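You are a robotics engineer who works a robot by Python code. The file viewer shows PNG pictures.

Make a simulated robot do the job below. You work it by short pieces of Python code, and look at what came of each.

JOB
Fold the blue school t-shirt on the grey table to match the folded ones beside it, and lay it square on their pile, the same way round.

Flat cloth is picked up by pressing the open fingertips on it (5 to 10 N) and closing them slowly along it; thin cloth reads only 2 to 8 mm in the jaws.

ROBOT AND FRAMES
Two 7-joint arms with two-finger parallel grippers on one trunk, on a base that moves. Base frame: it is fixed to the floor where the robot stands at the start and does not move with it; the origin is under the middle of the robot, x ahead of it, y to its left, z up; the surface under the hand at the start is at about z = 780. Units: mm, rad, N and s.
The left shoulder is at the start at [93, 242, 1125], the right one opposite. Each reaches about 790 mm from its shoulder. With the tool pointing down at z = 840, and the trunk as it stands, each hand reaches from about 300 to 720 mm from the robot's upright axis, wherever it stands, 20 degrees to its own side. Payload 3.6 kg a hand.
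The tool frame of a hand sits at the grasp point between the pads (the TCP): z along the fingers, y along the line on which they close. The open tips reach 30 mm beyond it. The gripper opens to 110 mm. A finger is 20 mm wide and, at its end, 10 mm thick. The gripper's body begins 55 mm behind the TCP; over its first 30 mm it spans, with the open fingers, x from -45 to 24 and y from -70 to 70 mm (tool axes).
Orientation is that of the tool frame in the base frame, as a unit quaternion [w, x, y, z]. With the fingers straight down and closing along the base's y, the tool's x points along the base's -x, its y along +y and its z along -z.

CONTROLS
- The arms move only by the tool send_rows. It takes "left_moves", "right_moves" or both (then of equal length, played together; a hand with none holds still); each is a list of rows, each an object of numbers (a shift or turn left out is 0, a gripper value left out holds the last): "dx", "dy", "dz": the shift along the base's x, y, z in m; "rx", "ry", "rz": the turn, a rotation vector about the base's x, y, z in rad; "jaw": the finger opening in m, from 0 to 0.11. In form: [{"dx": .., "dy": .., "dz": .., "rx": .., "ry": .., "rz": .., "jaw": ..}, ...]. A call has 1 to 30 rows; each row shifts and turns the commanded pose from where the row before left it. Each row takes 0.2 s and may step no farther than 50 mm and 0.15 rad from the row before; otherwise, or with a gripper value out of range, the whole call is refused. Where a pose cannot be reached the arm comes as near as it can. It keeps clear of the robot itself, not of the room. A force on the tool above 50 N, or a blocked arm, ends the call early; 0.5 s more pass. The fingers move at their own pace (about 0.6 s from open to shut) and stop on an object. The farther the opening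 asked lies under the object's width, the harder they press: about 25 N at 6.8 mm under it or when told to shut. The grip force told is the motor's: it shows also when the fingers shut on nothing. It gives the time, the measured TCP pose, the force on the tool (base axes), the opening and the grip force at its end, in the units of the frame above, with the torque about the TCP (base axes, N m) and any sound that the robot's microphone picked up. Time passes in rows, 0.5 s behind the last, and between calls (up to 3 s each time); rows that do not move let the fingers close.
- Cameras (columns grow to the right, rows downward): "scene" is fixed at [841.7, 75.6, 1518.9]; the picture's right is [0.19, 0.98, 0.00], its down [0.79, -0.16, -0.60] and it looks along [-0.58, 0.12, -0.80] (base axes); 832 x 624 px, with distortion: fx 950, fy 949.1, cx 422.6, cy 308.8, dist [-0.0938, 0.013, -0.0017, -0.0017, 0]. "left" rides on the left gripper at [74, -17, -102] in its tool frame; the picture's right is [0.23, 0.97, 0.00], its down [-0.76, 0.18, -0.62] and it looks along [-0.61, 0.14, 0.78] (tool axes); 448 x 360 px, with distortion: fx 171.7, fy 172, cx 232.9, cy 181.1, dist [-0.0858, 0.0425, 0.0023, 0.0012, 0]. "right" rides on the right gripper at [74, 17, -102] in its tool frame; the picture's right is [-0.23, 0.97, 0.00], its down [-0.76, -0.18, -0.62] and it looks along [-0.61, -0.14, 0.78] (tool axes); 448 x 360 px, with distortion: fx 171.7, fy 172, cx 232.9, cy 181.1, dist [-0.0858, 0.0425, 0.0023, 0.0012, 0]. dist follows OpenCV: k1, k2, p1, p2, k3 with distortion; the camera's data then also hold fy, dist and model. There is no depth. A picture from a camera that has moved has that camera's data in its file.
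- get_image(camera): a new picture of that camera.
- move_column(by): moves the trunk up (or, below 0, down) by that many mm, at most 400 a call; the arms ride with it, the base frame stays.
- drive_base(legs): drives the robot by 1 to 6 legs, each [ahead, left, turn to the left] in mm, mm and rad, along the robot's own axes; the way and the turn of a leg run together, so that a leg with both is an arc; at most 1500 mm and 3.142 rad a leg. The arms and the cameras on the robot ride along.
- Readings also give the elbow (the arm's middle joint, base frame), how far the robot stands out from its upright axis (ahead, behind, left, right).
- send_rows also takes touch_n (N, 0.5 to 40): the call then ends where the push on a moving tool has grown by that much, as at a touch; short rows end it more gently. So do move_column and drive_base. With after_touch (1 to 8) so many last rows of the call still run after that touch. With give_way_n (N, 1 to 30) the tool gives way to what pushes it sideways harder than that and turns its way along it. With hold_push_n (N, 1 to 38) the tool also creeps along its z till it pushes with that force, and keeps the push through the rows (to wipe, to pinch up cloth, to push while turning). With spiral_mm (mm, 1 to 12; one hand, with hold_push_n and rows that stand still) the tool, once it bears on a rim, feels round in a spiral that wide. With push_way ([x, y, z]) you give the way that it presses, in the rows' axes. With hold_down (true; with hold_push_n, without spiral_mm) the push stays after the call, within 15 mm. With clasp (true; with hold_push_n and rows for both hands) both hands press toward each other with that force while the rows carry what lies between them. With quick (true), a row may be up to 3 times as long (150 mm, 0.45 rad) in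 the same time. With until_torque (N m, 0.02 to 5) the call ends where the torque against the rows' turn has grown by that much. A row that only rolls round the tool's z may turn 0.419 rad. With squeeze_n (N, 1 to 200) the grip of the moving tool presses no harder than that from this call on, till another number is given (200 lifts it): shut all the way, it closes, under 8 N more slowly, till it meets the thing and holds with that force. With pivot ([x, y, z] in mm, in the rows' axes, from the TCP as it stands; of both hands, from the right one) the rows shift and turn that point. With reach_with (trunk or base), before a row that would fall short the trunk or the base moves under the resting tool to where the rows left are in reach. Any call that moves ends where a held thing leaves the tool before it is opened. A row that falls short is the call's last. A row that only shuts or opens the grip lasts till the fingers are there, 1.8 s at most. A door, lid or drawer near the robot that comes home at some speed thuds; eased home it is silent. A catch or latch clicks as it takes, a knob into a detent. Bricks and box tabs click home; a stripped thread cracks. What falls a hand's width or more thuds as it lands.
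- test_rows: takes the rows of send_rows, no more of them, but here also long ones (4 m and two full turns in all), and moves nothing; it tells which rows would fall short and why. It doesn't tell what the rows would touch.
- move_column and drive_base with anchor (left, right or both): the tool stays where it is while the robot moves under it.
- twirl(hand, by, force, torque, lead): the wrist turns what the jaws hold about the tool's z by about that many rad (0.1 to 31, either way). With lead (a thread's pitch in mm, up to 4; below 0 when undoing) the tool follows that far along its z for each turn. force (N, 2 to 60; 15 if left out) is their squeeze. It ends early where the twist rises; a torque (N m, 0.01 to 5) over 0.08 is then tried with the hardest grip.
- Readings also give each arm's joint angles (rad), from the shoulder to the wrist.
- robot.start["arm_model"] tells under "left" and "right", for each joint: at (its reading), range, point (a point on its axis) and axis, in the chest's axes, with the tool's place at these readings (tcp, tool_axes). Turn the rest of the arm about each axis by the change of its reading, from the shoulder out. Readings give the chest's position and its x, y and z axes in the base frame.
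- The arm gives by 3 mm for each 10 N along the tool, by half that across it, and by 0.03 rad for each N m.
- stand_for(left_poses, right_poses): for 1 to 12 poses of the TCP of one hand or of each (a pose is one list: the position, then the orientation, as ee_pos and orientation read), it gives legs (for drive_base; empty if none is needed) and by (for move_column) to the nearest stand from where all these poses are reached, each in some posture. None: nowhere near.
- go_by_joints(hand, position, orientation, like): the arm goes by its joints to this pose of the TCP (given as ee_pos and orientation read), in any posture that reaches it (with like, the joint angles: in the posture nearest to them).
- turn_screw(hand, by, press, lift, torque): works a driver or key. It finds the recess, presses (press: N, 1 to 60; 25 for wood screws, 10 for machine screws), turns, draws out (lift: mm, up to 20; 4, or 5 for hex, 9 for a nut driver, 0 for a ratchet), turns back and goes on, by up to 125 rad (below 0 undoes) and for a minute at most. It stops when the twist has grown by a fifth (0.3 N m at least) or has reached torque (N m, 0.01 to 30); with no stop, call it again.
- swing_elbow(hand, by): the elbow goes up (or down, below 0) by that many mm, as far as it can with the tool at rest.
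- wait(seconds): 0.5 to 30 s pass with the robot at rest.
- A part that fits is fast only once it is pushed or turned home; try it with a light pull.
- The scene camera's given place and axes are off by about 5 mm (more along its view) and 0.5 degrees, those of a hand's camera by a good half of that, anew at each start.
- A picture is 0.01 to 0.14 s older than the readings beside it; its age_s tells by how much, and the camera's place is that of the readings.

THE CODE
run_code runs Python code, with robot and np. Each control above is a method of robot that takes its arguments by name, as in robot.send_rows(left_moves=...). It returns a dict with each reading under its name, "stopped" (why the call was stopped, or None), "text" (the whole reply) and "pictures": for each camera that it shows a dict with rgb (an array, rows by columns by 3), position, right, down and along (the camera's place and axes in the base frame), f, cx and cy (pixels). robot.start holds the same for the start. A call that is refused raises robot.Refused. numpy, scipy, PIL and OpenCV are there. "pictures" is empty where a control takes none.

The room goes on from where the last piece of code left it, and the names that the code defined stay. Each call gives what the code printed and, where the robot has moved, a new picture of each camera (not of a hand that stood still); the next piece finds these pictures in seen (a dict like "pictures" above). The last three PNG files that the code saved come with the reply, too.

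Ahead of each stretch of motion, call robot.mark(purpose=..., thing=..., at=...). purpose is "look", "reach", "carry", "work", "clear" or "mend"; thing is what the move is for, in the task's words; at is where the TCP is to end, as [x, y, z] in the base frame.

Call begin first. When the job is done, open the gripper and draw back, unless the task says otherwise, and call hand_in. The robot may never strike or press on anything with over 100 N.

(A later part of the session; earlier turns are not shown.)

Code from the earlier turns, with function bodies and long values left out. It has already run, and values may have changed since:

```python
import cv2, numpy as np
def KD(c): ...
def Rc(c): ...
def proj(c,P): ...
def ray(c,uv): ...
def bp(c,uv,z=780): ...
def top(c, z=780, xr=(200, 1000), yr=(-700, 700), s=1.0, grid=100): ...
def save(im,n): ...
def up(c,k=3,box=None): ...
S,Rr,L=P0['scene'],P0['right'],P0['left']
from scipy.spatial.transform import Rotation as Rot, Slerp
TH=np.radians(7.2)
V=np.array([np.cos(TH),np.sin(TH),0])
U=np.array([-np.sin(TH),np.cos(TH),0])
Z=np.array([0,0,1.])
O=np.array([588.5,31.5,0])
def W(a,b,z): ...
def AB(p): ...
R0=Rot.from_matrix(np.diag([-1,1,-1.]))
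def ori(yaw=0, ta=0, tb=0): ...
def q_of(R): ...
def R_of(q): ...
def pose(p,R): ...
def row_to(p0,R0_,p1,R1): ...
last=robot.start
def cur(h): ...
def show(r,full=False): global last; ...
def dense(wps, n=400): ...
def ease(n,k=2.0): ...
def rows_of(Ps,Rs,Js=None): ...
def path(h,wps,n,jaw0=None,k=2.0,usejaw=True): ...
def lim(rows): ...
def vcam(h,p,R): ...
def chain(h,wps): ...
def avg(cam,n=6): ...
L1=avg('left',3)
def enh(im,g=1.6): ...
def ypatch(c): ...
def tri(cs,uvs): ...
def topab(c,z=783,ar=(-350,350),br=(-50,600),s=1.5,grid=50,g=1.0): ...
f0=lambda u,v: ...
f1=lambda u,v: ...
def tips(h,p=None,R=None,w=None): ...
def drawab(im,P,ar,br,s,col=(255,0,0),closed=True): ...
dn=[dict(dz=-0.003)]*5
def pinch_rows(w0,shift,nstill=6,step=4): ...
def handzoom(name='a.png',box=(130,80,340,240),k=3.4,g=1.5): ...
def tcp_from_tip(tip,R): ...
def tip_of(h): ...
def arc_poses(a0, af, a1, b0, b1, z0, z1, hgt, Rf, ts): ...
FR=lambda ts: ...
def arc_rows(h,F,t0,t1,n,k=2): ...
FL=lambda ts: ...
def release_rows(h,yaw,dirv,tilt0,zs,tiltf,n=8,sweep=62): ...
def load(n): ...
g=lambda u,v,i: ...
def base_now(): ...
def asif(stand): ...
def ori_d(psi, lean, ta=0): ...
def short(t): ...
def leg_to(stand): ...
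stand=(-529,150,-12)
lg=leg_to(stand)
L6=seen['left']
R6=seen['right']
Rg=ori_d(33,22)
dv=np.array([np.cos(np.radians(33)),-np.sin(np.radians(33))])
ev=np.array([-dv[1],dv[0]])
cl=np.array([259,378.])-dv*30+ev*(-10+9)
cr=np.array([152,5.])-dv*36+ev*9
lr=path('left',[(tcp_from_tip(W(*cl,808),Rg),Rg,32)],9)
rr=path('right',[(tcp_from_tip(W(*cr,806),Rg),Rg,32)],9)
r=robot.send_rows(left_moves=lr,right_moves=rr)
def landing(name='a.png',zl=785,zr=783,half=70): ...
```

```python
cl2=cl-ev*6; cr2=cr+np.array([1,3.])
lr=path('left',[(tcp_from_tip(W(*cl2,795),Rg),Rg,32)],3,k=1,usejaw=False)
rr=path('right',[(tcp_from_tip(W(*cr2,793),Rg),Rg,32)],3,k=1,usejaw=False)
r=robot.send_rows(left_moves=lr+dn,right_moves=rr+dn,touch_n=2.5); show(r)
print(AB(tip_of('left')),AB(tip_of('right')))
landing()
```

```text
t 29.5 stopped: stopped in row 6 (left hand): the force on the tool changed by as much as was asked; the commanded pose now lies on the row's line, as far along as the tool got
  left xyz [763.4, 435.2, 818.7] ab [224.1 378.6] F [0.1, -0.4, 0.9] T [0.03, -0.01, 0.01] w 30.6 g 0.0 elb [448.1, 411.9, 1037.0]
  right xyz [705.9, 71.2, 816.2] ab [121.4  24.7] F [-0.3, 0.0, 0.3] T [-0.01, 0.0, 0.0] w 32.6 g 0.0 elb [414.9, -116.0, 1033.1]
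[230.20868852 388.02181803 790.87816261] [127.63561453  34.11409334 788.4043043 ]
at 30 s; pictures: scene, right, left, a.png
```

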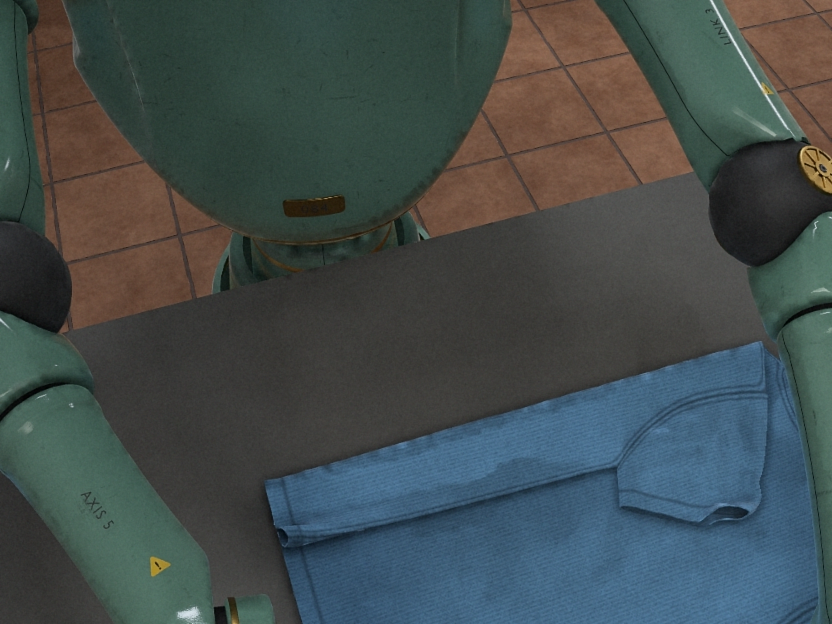

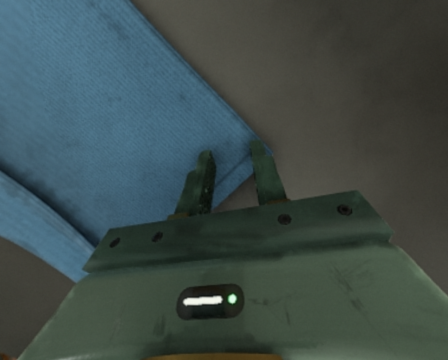

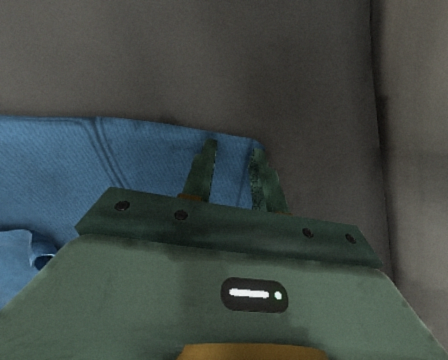

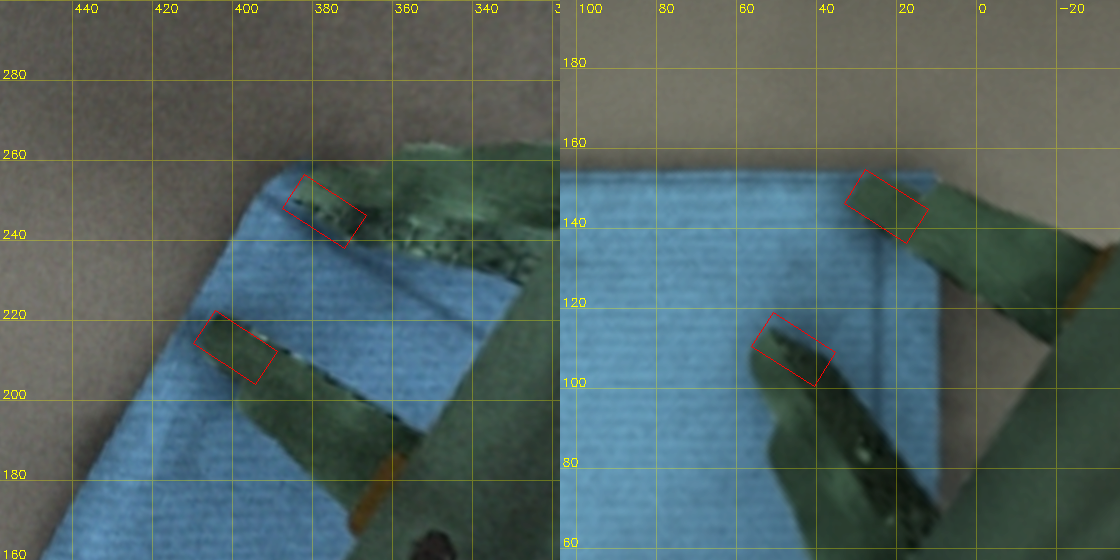

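```python
D3=dv[0]*V+dv[1]*U
pr=pinch_rows(32,-13*D3,nstill=7)
robot.mark(purpose='work',thing='blue t-shirt, pinch up far side',at=(cur('right')[0]-13*D3).round().tolist())
try:
    r=robot.send_rows(left_moves=pr,right_moves=pr,hold_push_n=7,push_way=[0,0,-1])
except robot.Refused as e:
    print('refused',e); r=robot.send_rows(left_moves=pr,right_moves=pr,hold_push_n=7)
show(r); print(AB(tip_of('left')),AB(tip_of('right')))
handzoom()
```

```text
t 34.1 stopped: None
  left xyz [750.8, 440.2, 818.0] ab [212.2 385.1] F [0.6, -1.5, 7.4] T [0.04, -0.04, -0.02] w 3.7 g 24.6 elb [437.2, 439.8, 1027.1]
  right xyz [694.5, 76.4, 812.1] ab [110.8  31.3] F [1.0, -1.0, 7.1] T [0.01, -0.09, -0.01] w 2.7 g 25.3 elb [412.0, -129.0, 1024.1]
[218.6815254  394.26406383 790.15704819] [117.25802392  40.55944316 784.32019346]
at 34 s; pictures: scene, right, left, a.png
```

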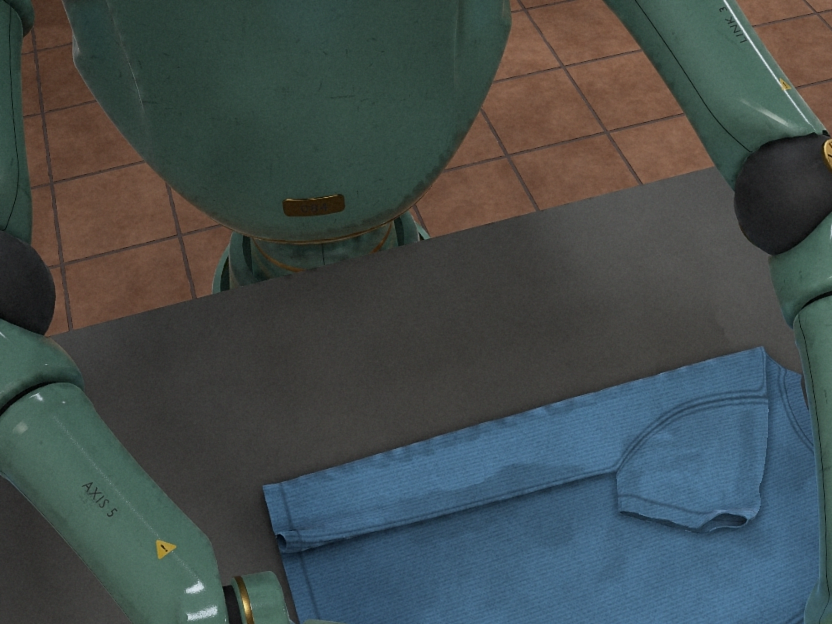

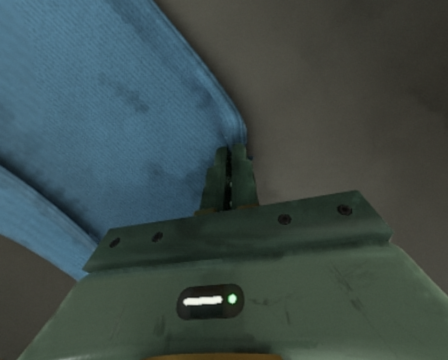

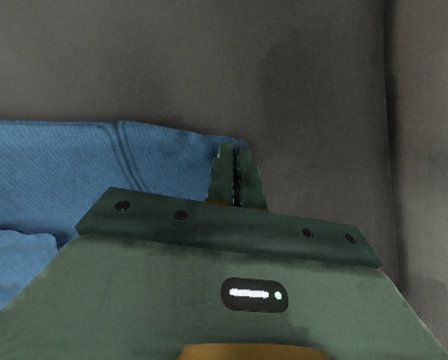

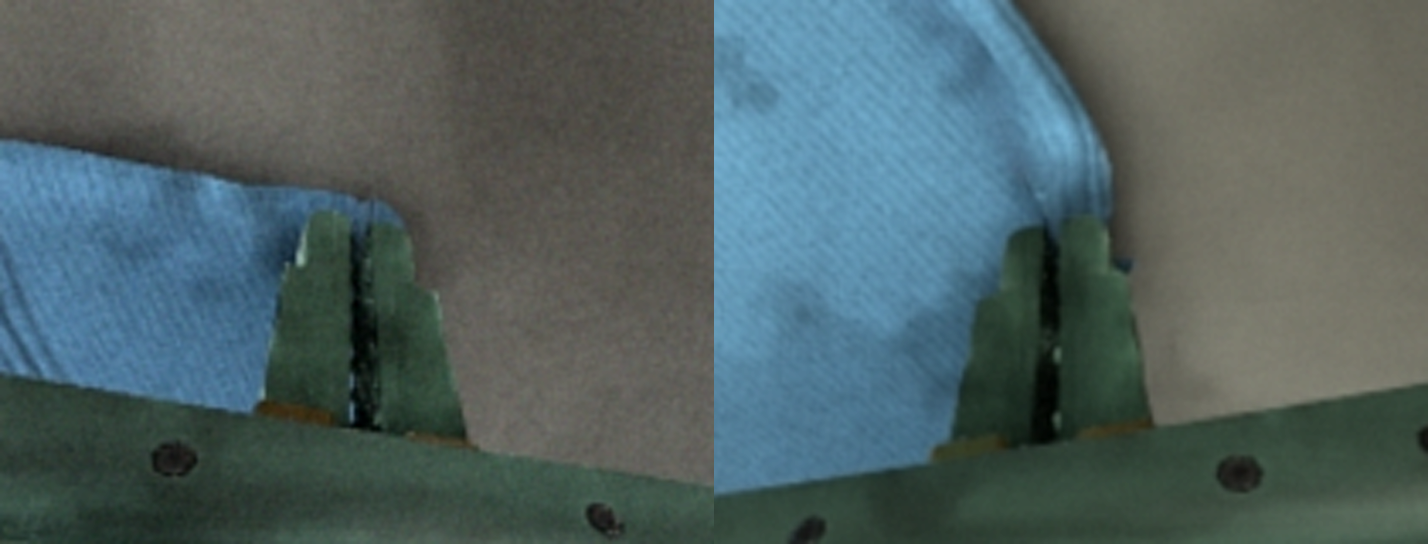

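```python
GP=np.array([-6,0,30.])
def gp_of(h):
    p,R=cur(h); return p+R.apply(GP)
def arc_poses2(a0,af,a1,b0,b1,z0,z1,hgt,Rf,ts):
    Ps,Rs=arc_poses(a0,af,a1,b0,b1,z0,z1,hgt,Rf,ts)
    return [p+R.apply([0,0,30])-R.apply(GP) for p,R in zip(Ps,Rs)],Rs
gl=AB(gp_of('left')); gr=AB(gp_of('right')); print(gl,gr)
Rf=lambda t: ori_d(33-53*t,22*(1-t**2),-30*t)
FL=lambda ts: arc_poses2(gl[0],86,-38,gl[1],gl[1],gl[2],802,108,Rf,ts)
FR=lambda ts: arc_poses2(gr[0],80,49,gr[1],gr[1],gr[2],795,30,Rf,ts)
print(short(robot.test_rows(left_moves=arc_rows('left',FL,0,1,22),right_moves=arc_rows('right',FR,0,1,22))['text']))
lr=arc_rows('left',FL,0,0.7,15); rr=arc_rows('right',FR,0,0.7,15); print(lim(lr),lim(rr))
robot.mark(purpose='work',thing='blue t-shirt, fold far side in',at=FL([1])[0][0].round().tolist())
r=robot.send_rows(left_moves=lr,right_moves=rr); show(r)
```

```text
[215.63150761 389.60447695 787.92419316] [114.24109979  35.89341035 782.05605861]
every row is in reach
(np.float64(21.1), np.float64(0.063)) (np.float64(6.3), np.float64(0.063))
t 37.5 stopped: None
  left xyz [550.6, 419.5, 907.8] ab [ 11.  389.7] F [0.2, -0.2, 0.3] T [0.02, 0.04, -0.03] w 3.4 g 25.4 elb [320.0, 605.2, 1055.3]
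  right xyz [636.7, 74.9, 839.6] ab [53.3 37. ] F [-0.5, 0.2, 0.6] T [0.01, 0.0, -0.01] w 2.4 g 25.3 elb [409.1, -203.0, 1038.8]
at 38 s; pictures: scene, right, left
```

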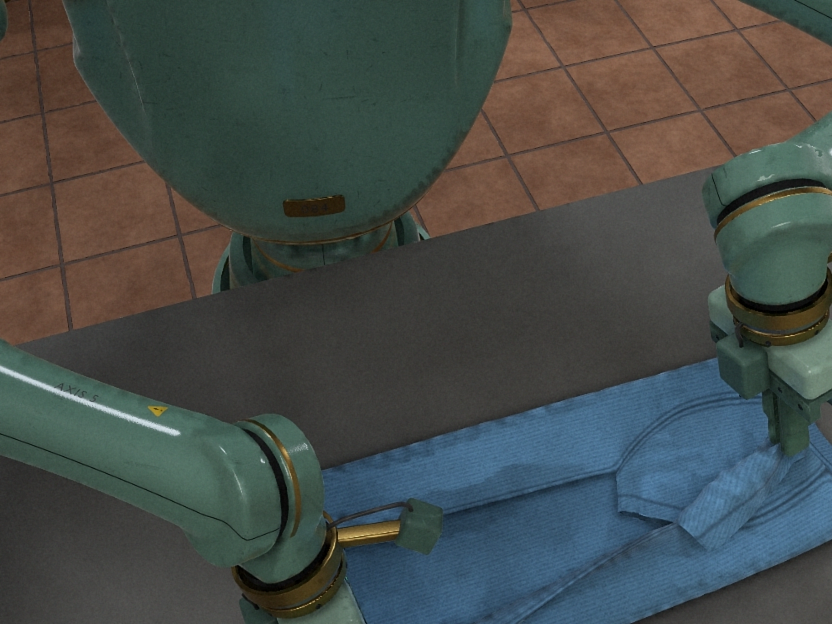

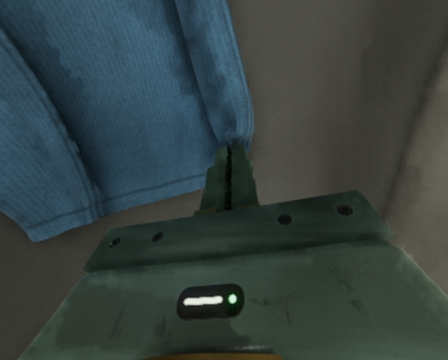

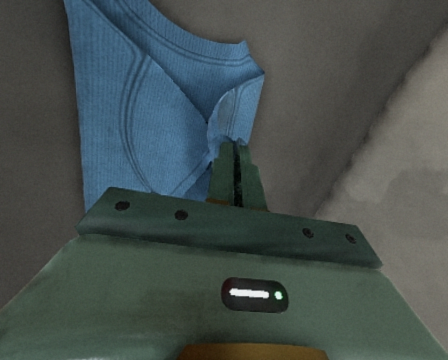

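```python
lr=arc_rows('left',FL,0.7,1,7); rr=arc_rows('right',FR,0.7,1,7)
r=robot.send_rows(left_moves=lr,right_moves=rr); show(r)
S7=robot.get_image(camera='scene')['pictures']['scene']; L7=robot.get_image(camera='left')['pictures']['left']; R7=robot.get_image(camera='right')['pictures']['right']
save(topab(S7,788,ar=(-200,150),br=(-50,560),s=2,g=1.2),'a.png')
save(np.hstack([topab(L7,788,ar=(-200,150),br=(300,560),s=2,g=1.3),topab(R7,786,ar=(-200,150),br=(-50,250),s=2,g=1.3)]),'b.png')
```

```text
t 39.8 stopped: None
  left xyz [484.3, 416.8, 827.5] ab [-55.1 395.3] F [0.0, -0.3, 0.5] T [0.01, -0.04, -0.03] w 3.4 g 25.0 elb [238.9, 642.9, 1061.0]
  right xyz [614.6, 76.1, 820.2] ab [31.5 41. ] F [-0.2, 0.1, 0.8] T [0.07, 0.04, 0.02] w 2.4 g 25.0 elb [416.0, -197.0, 1059.9]
at 40 s; pictures: scene, right, left, a.png, b.png
```

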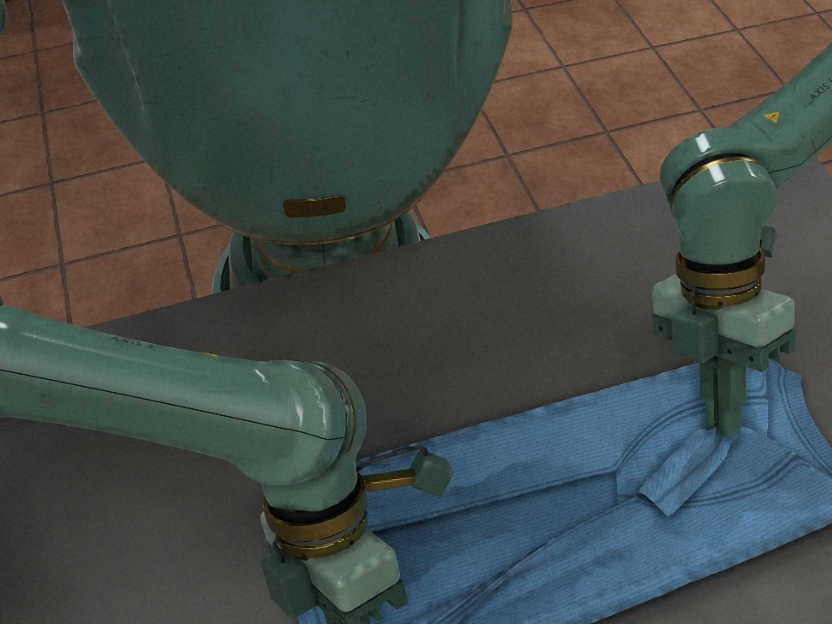

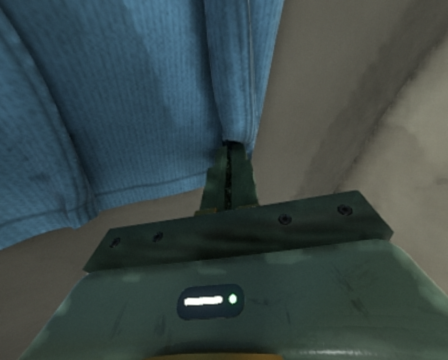

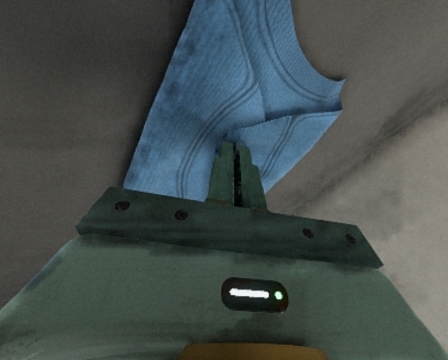

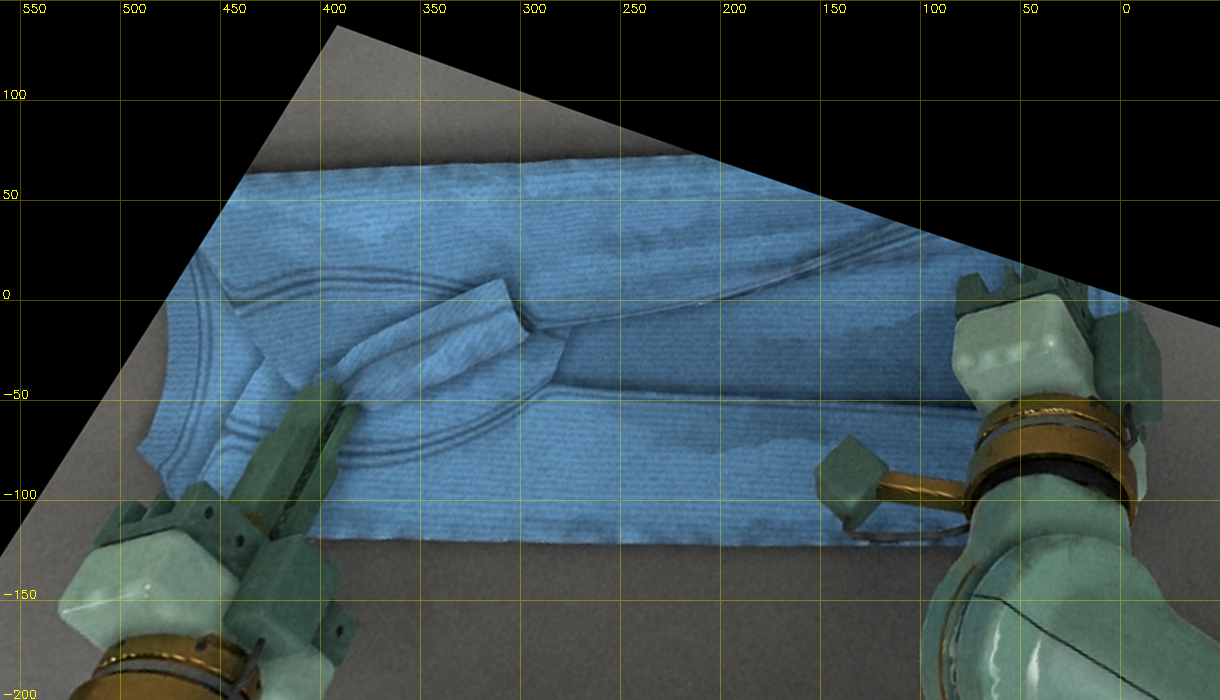

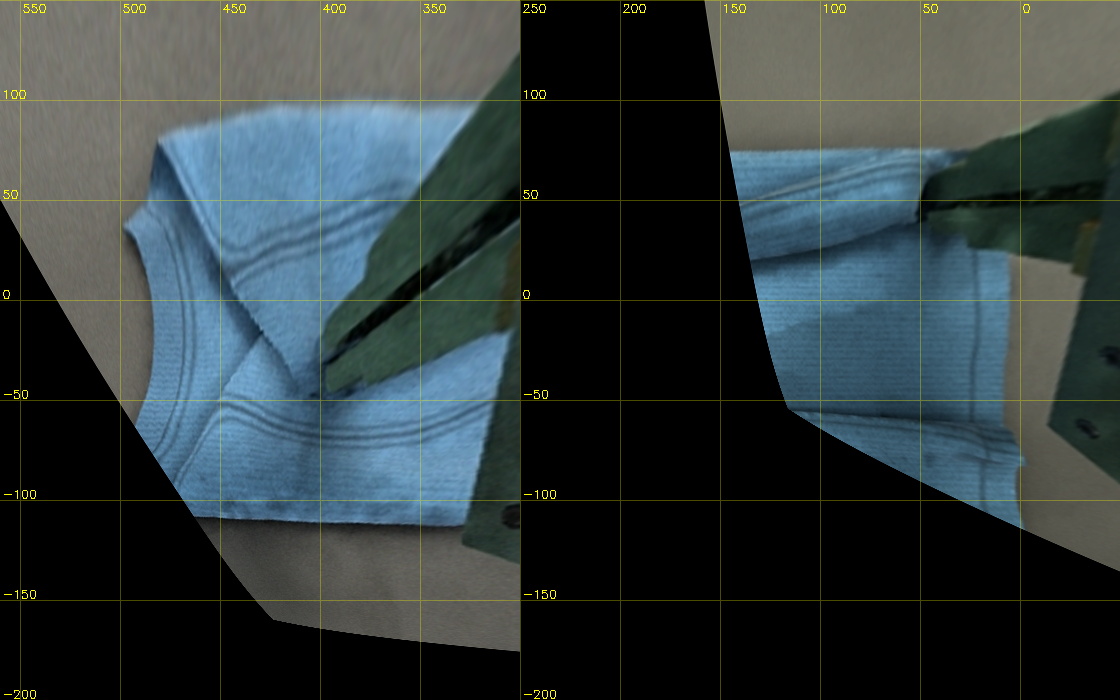

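```python
def tcp_from_gp(g,R): return np.asarray(g)-R.apply(GP)
gl=AB(gp_of('left')); print(gl)
Ra_=ori_d(-20,0,-38); Rb_=ori_d(-20,0,-44)
lr=path('left',[(tcp_from_gp(W(gl[0]+16,gl[1]-1,822),Ra_),Ra_,0),(tcp_from_gp(W(gl[0]+24,gl[1]-2,806),Rb_),Rb_,0)],7,usejaw=False)
print(lim(lr),short(robot.test_rows(left_moves=lr)['text']))
r=robot.send_rows(left_moves=lr); show(r)
S7=robot.get_image(camera='scene')['pictures']['scene']
save(topab(S7,790,ar=(-200,150),br=(-50,560),s=2,g=1.2),'a.png')
```

```text
[-38.20866503 389.6618037  802.61880181]
(np.float64(8.9), np.float64(0.048)) every row is in reach
t 41.4 stopped: None
  left xyz [502.6, 417.2, 825.7] ab [-36.9 393.4] F [-0.8, -0.2, 0.6] T [0.02, -0.01, 0.01] w 3.4 g 25.0 elb [234.9, 640.9, 1049.2]
  right xyz [614.5, 76.2, 820.3] ab [31.4 41.1] F [-0.1, 0.0, 0.9] T [0.07, 0.06, 0.03] w 2.4 g 24.6 elb [416.0, -197.0, 1059.9]
at 41 s; pictures: scene, left, a.png
```

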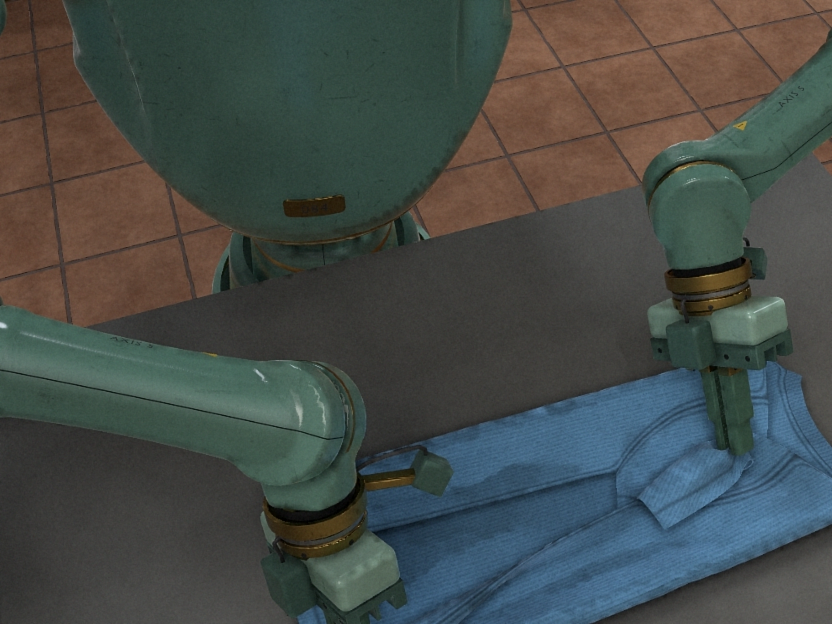

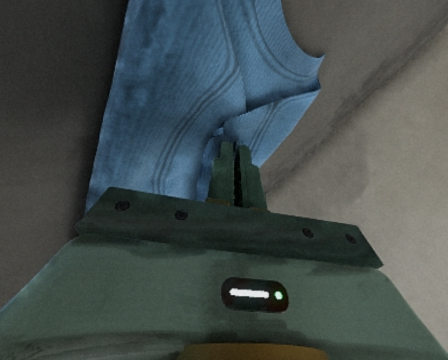

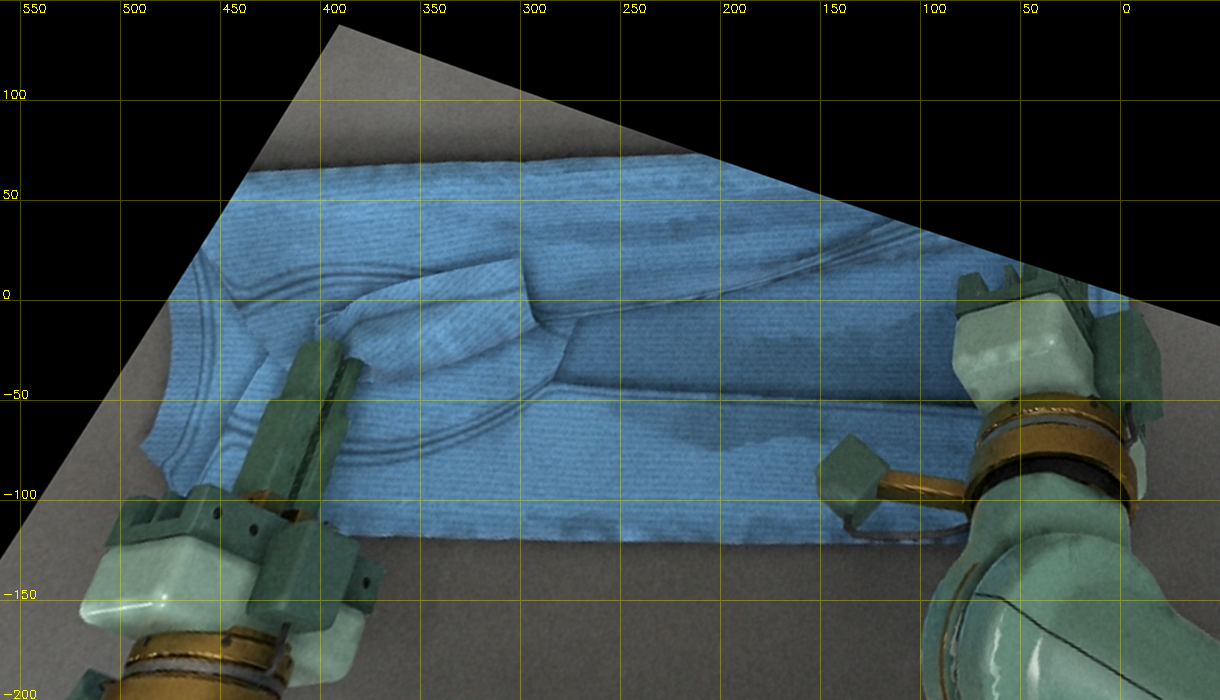

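```python
gl=AB(gp_of('left')); gr=AB(gp_of('right'))
Rc_=ori_d(-22,0,-40)
l1=path('left',[(tcp_from_gp(W(-35,387,805),Rc_),Rc_,0)],3,k=1,usejaw=False)
r1=[dict(dx=0.)]*3
def rel2(p0,R0_,t0,dirv,psi,tilt0,zs,n,sweep):
    wps=[(p0,R0_,14)]
    for da,z,tl_,j in [(10,zs+5,0.65,18),(35,zs,0.25,22),(sweep,zs+1,0.0,24),(sweep+15,zs+45,0,32)]:
        R=ori_d(psi,0,tilt0*tl_); p=t0+dirv*da; p[2]=z; wps.append((tcp_from_tip(p,R),R,j))
    s,fp,fr,fj=dense(wps); t=np.clip(ease(n,1.5)*s[-1],0,s[-1])
    return [dict(jaw=0.014)]+rows_of(fp(t),fr(t),fj(t))
pL=tcp_from_gp(W(-35,387,805),Rc_)
l2=rel2(pL,Rc_,pL+Rc_.apply([0,0,30]),-0.85*V-0.53*U,-22,-40,797,12,68)
pR,RR=cur('right')
r2=rel2(pR,RR,tip_of('right'),-0.97*V-0.24*U,-20,-30,789,12,66)
lr=l1+l2; rr=r1+r2
print(lim(lr),lim(rr),short(robot.test_rows(left_moves=lr,right_moves=rr)['text']))
robot.mark(purpose='clear',thing='blue t-shirt, far side',at=W(-30,20,864).round().tolist())
r=robot.send_rows(left_moves=lr,right_moves=rr); show(r)
S8=robot.get_image(camera='scene')['pictures']['scene']; L8=robot.get_image(camera='left')['pictures']['left']; R8=robot.get_image(camera='right')['pictures']['right']
save(topab(S8,790,ar=(-200,150),br=(-50,560),s=2,g=1.2),'a.png')
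save(np.hstack([topab(L8,790,ar=(-200,150),br=(230,560),s=2,g=1.3),topab(R8,786,ar=(-200,150),br=(-50,200),s=2,g=1.3)]),'b.png')
```

```text
(np.float64(29.2), np.float64(0.079)) (np.float64(25.3), np.float64(0.062)) every row is in reach
t 49.8 stopped: None
  left xyz [438.3, 364.0, 872.1] ab [-107.3  348.7] F [0.0, 0.1, -0.1] T [-0.02, 0.0, 0.0] w 30.3 g 0.1 elb [298.9, 616.1, 1052.2]
  right xyz [553.5, 48.7, 864.7] ab [-32.6  21.5] F [-0.3, 0.0, 0.6] T [0.01, -0.04, 0.0] w 30.3 g 0.1 elb [421.0, -203.1, 1105.0]
at 50 s; pictures: scene, right, left, a.png, b.png
```

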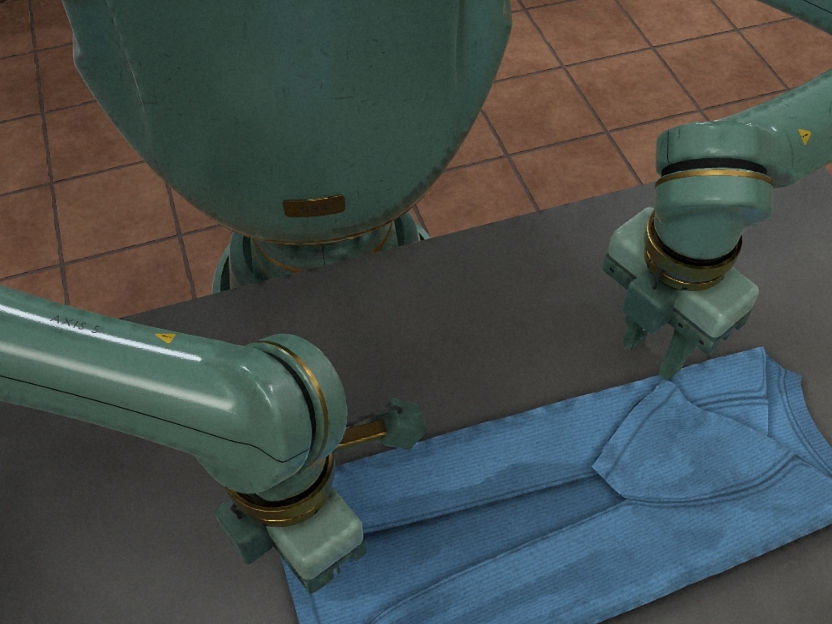

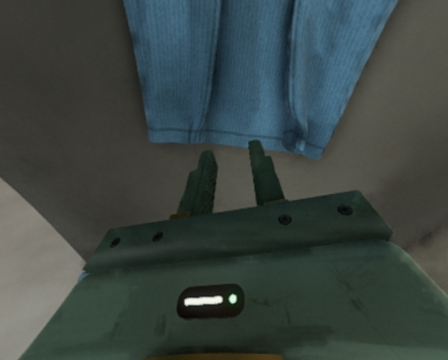

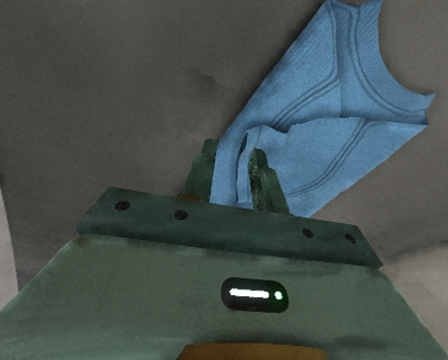

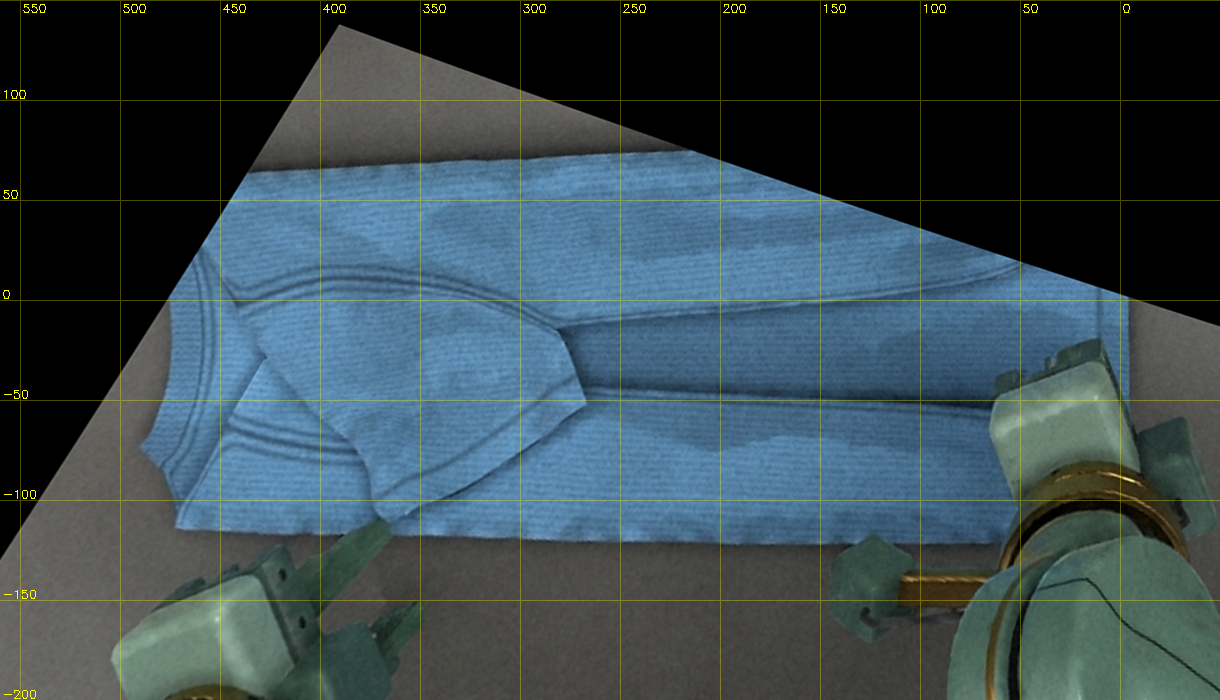

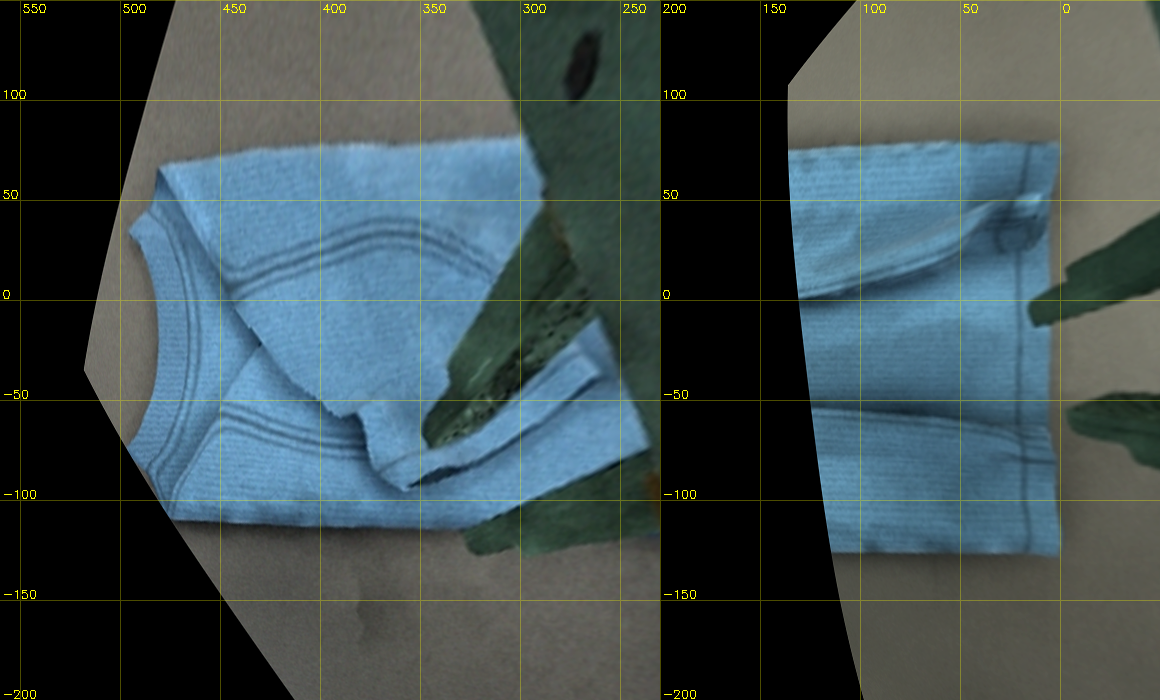

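```python
# base outline seen from the left hand earlier: nearest approach of each ray to the robot's axis
for uv in [(430,263),(370,277),(310,297),(281,335),(240,378),(200,430),(178,490),(158,555)]:
    d=ray(L1,[(np.array(uv)+.5)/3-.5])[0]; c=L1['position']-[1.8,-1.7,0]
    t=-(c[:2]@d[:2])/(d[:2]@d[:2]); p=c+d*t
    print(uv,'closest',p.round(0),round(np.hypot(*p[:2])),[ (z,round(float(np.hypot(*(c+d*(z-c[2])/d[2])[:2])))) for z in (50,150,250,350)])
save(enh(up(L,5,(300,0,448,280)),1.6),'a.png')
save(topab(L,780,ar=(-450,250),br=(550,1150),s=1.3,g=1.5),'b.png')
print(last['stands out'])
```

```text
(430, 263) closest [-115.  147.   14.] 187 [(50, 187), (150, 199), (250, 222), (350, 253)]
(370, 277) closest [-119.  160.  210.] 200 [(50, 223), (150, 203), (250, 201), (350, 218)]
(310, 297) closest [-120.  164.  348.] 203 [(50, 303), (150, 252), (250, 216), (350, 203)]
(281, 335) closest [-113.  140.  418.] 180 [(50, 365), (150, 293), (250, 231), (350, 189)]
(240, 378) closest [-106.  121.  498.] 161 [(50, 481), (150, 387), (250, 298), (350, 220)]
(200, 430) closest [-95. 100. 571.] 138 [(50, 639), (150, 523), (250, 409), (350, 299)]
(178, 490) closest [-78.  73. 628.] 107 [(50, 815), (150, 677), (250, 539), (350, 403)]
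(158, 555) closest [-59.  49. 683.] 76 [(50, 1050), (150, 885), (250, 721), (350, 556)]
[580.0, 310.0, 590.0, 360.0]
at 50 s; pictures: a.png, b.png
```

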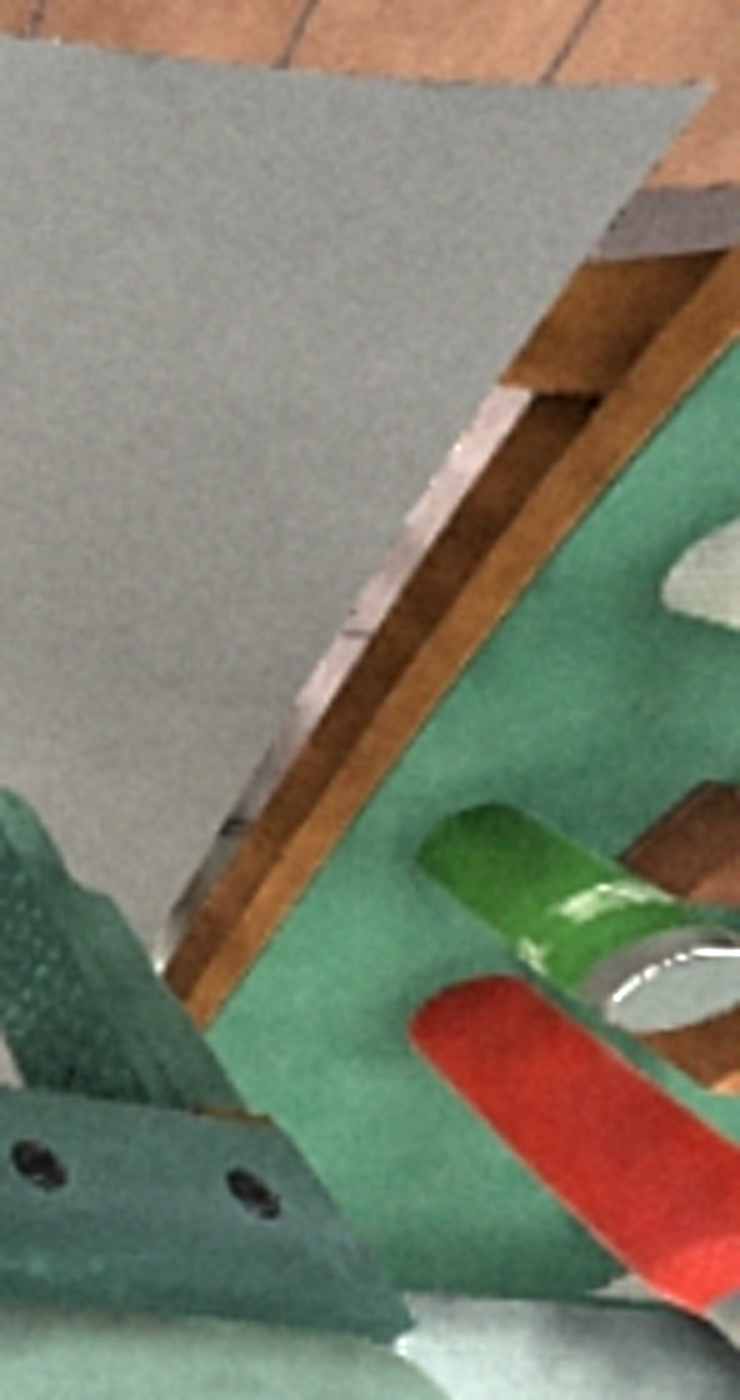

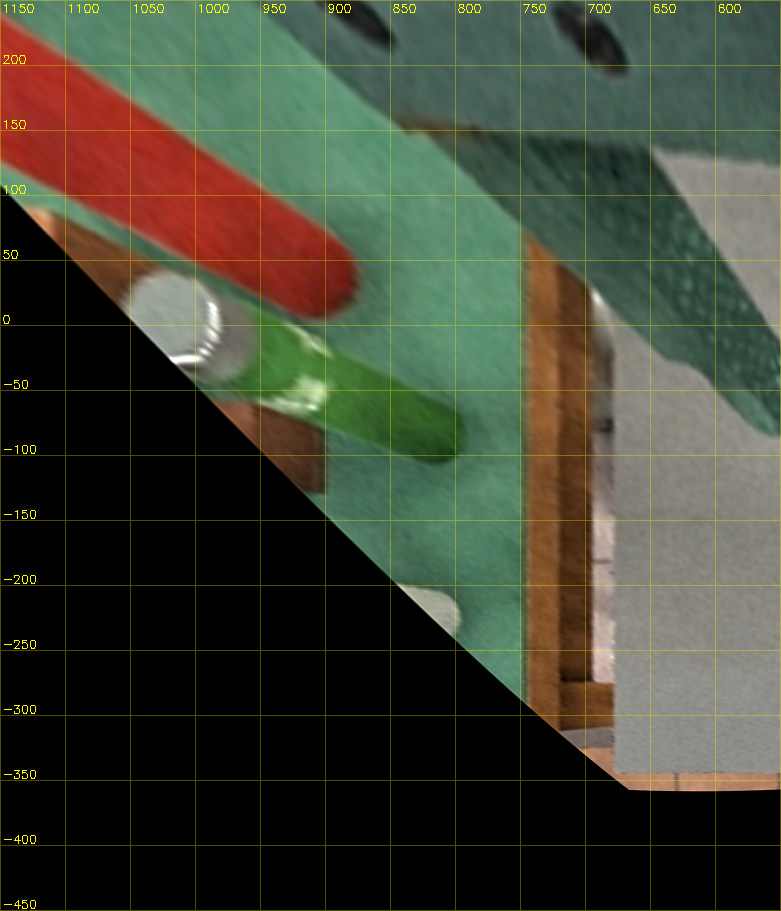

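```python
Rn=ori(0,-6); Rfar=ori(0,0)
lr=path('left',[(W(30,200,885),ori(-35),34),(tcp_from_tip(W(62,31,822),Rfar),Rfar,36)],14)
rr=path('right',[(tcp_from_tip(W(-104,29,818),Rn),Rn,36)],11)+[dict(dx=0.)]*3
print(lim(lr),lim(rr))
ext=[dict(dz=-0.035),row_to([0,0,0],R0,-14*U,R0),row_to([0,0,0],R0,80*U+120*Z,R0)]
print(short(robot.test_rows(left_moves=lr+ext,right_moves=rr+ext)['text']))
for br,tilt in [(380,25),(400,25),(400,35),(420,35)]:
    f=asif((-531,br,-11.6))
    def P(a,b,z,ta,tb): R=ori(0,ta,tb); return f(tcp_from_tip(W(a,b,z),R),R)
    lw=[(W(30,200,885),ori(-35)),P(62,345,905,0,10),P(62,420,810,0,tilt),P(62,490,805,0,0)]
    rw=[(W(-104,29,850),Rn),P(-104,345,905,-6,10),P(-104,420,810,-6,tilt),P(-104,490,805,-6,0)]
    print(br,tilt,short(robot.test_rows(left_moves=chain('left',lw),right_moves=chain('right',rw))['text']))
```

```text
(np.float64(37.6), np.float64(0.102)) (np.float64(8.5), np.float64(0.136))
every row is in reach
380 25 right hand would fall short: row 3, 4 (row 3: joint 2, 5 at its end (1 is at the shoulder); short by 18.0 mm and 0.035 rad; another posture of the arm reaches the last pose; )
400 25 every row is in reach
400 35 right hand would fall short: row 3, 4 (row 3: joint 2, 5 at its end (1 is at the shoulder); short by 29.0 mm and 0.087 rad; another posture of the arm reaches the last pose; )
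420 35 right hand would fall short: row 3, 4 (row 3: joint 2 at its end (1 is at the shoulder); short by 17.0 mm and 0.052 rad; another posture of the arm reaches the last pose; )
at 50 s; pictures: scene
```

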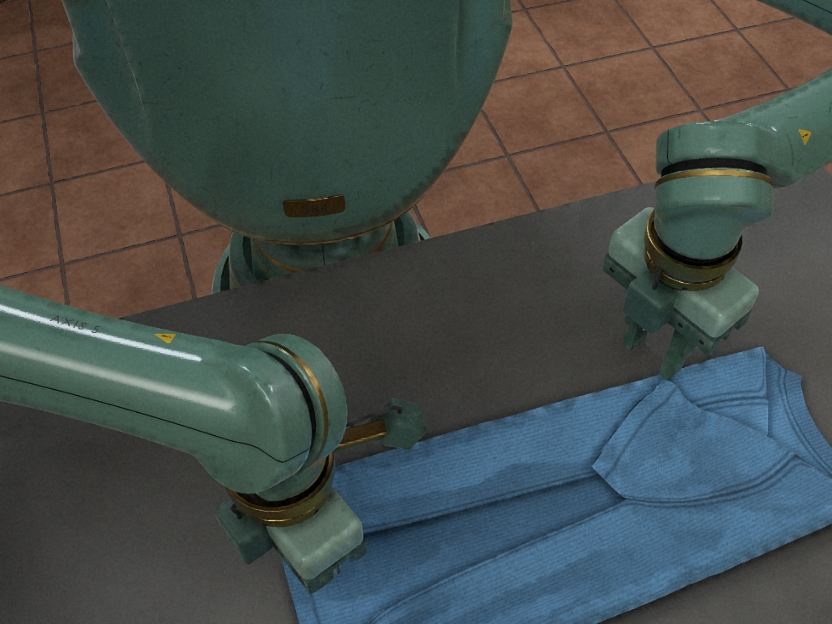

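```python
robot.mark(purpose='reach',thing='blue t-shirt, hem corners',at=W(-104,29,815).round().tolist())
r=robot.send_rows(left_moves=lr,right_moves=rr); show(r)
landing(zl=788,zr=786)
handzoom('b.png',box=(100,20,380,240),k=2.6)
```

```text
t 53.2 stopped: None
  left xyz [646.8, 69.8, 851.9] ab [62.6 30.7] F [-0.2, 0.2, 0.1] T [-0.04, -0.01, 0.0] w 36.4 g 0.0 elb [454.0, 286.1, 1053.1]
  right xyz [479.4, 46.9, 847.1] ab [-106.3   29. ] F [-0.1, -0.4, 0.6] T [0.05, 0.01, 0.01] w 36.4 g 0.0 elb [414.9, -227.0, 1127.0]
at 53 s; pictures: scene, right, left, a.png, b.png
```

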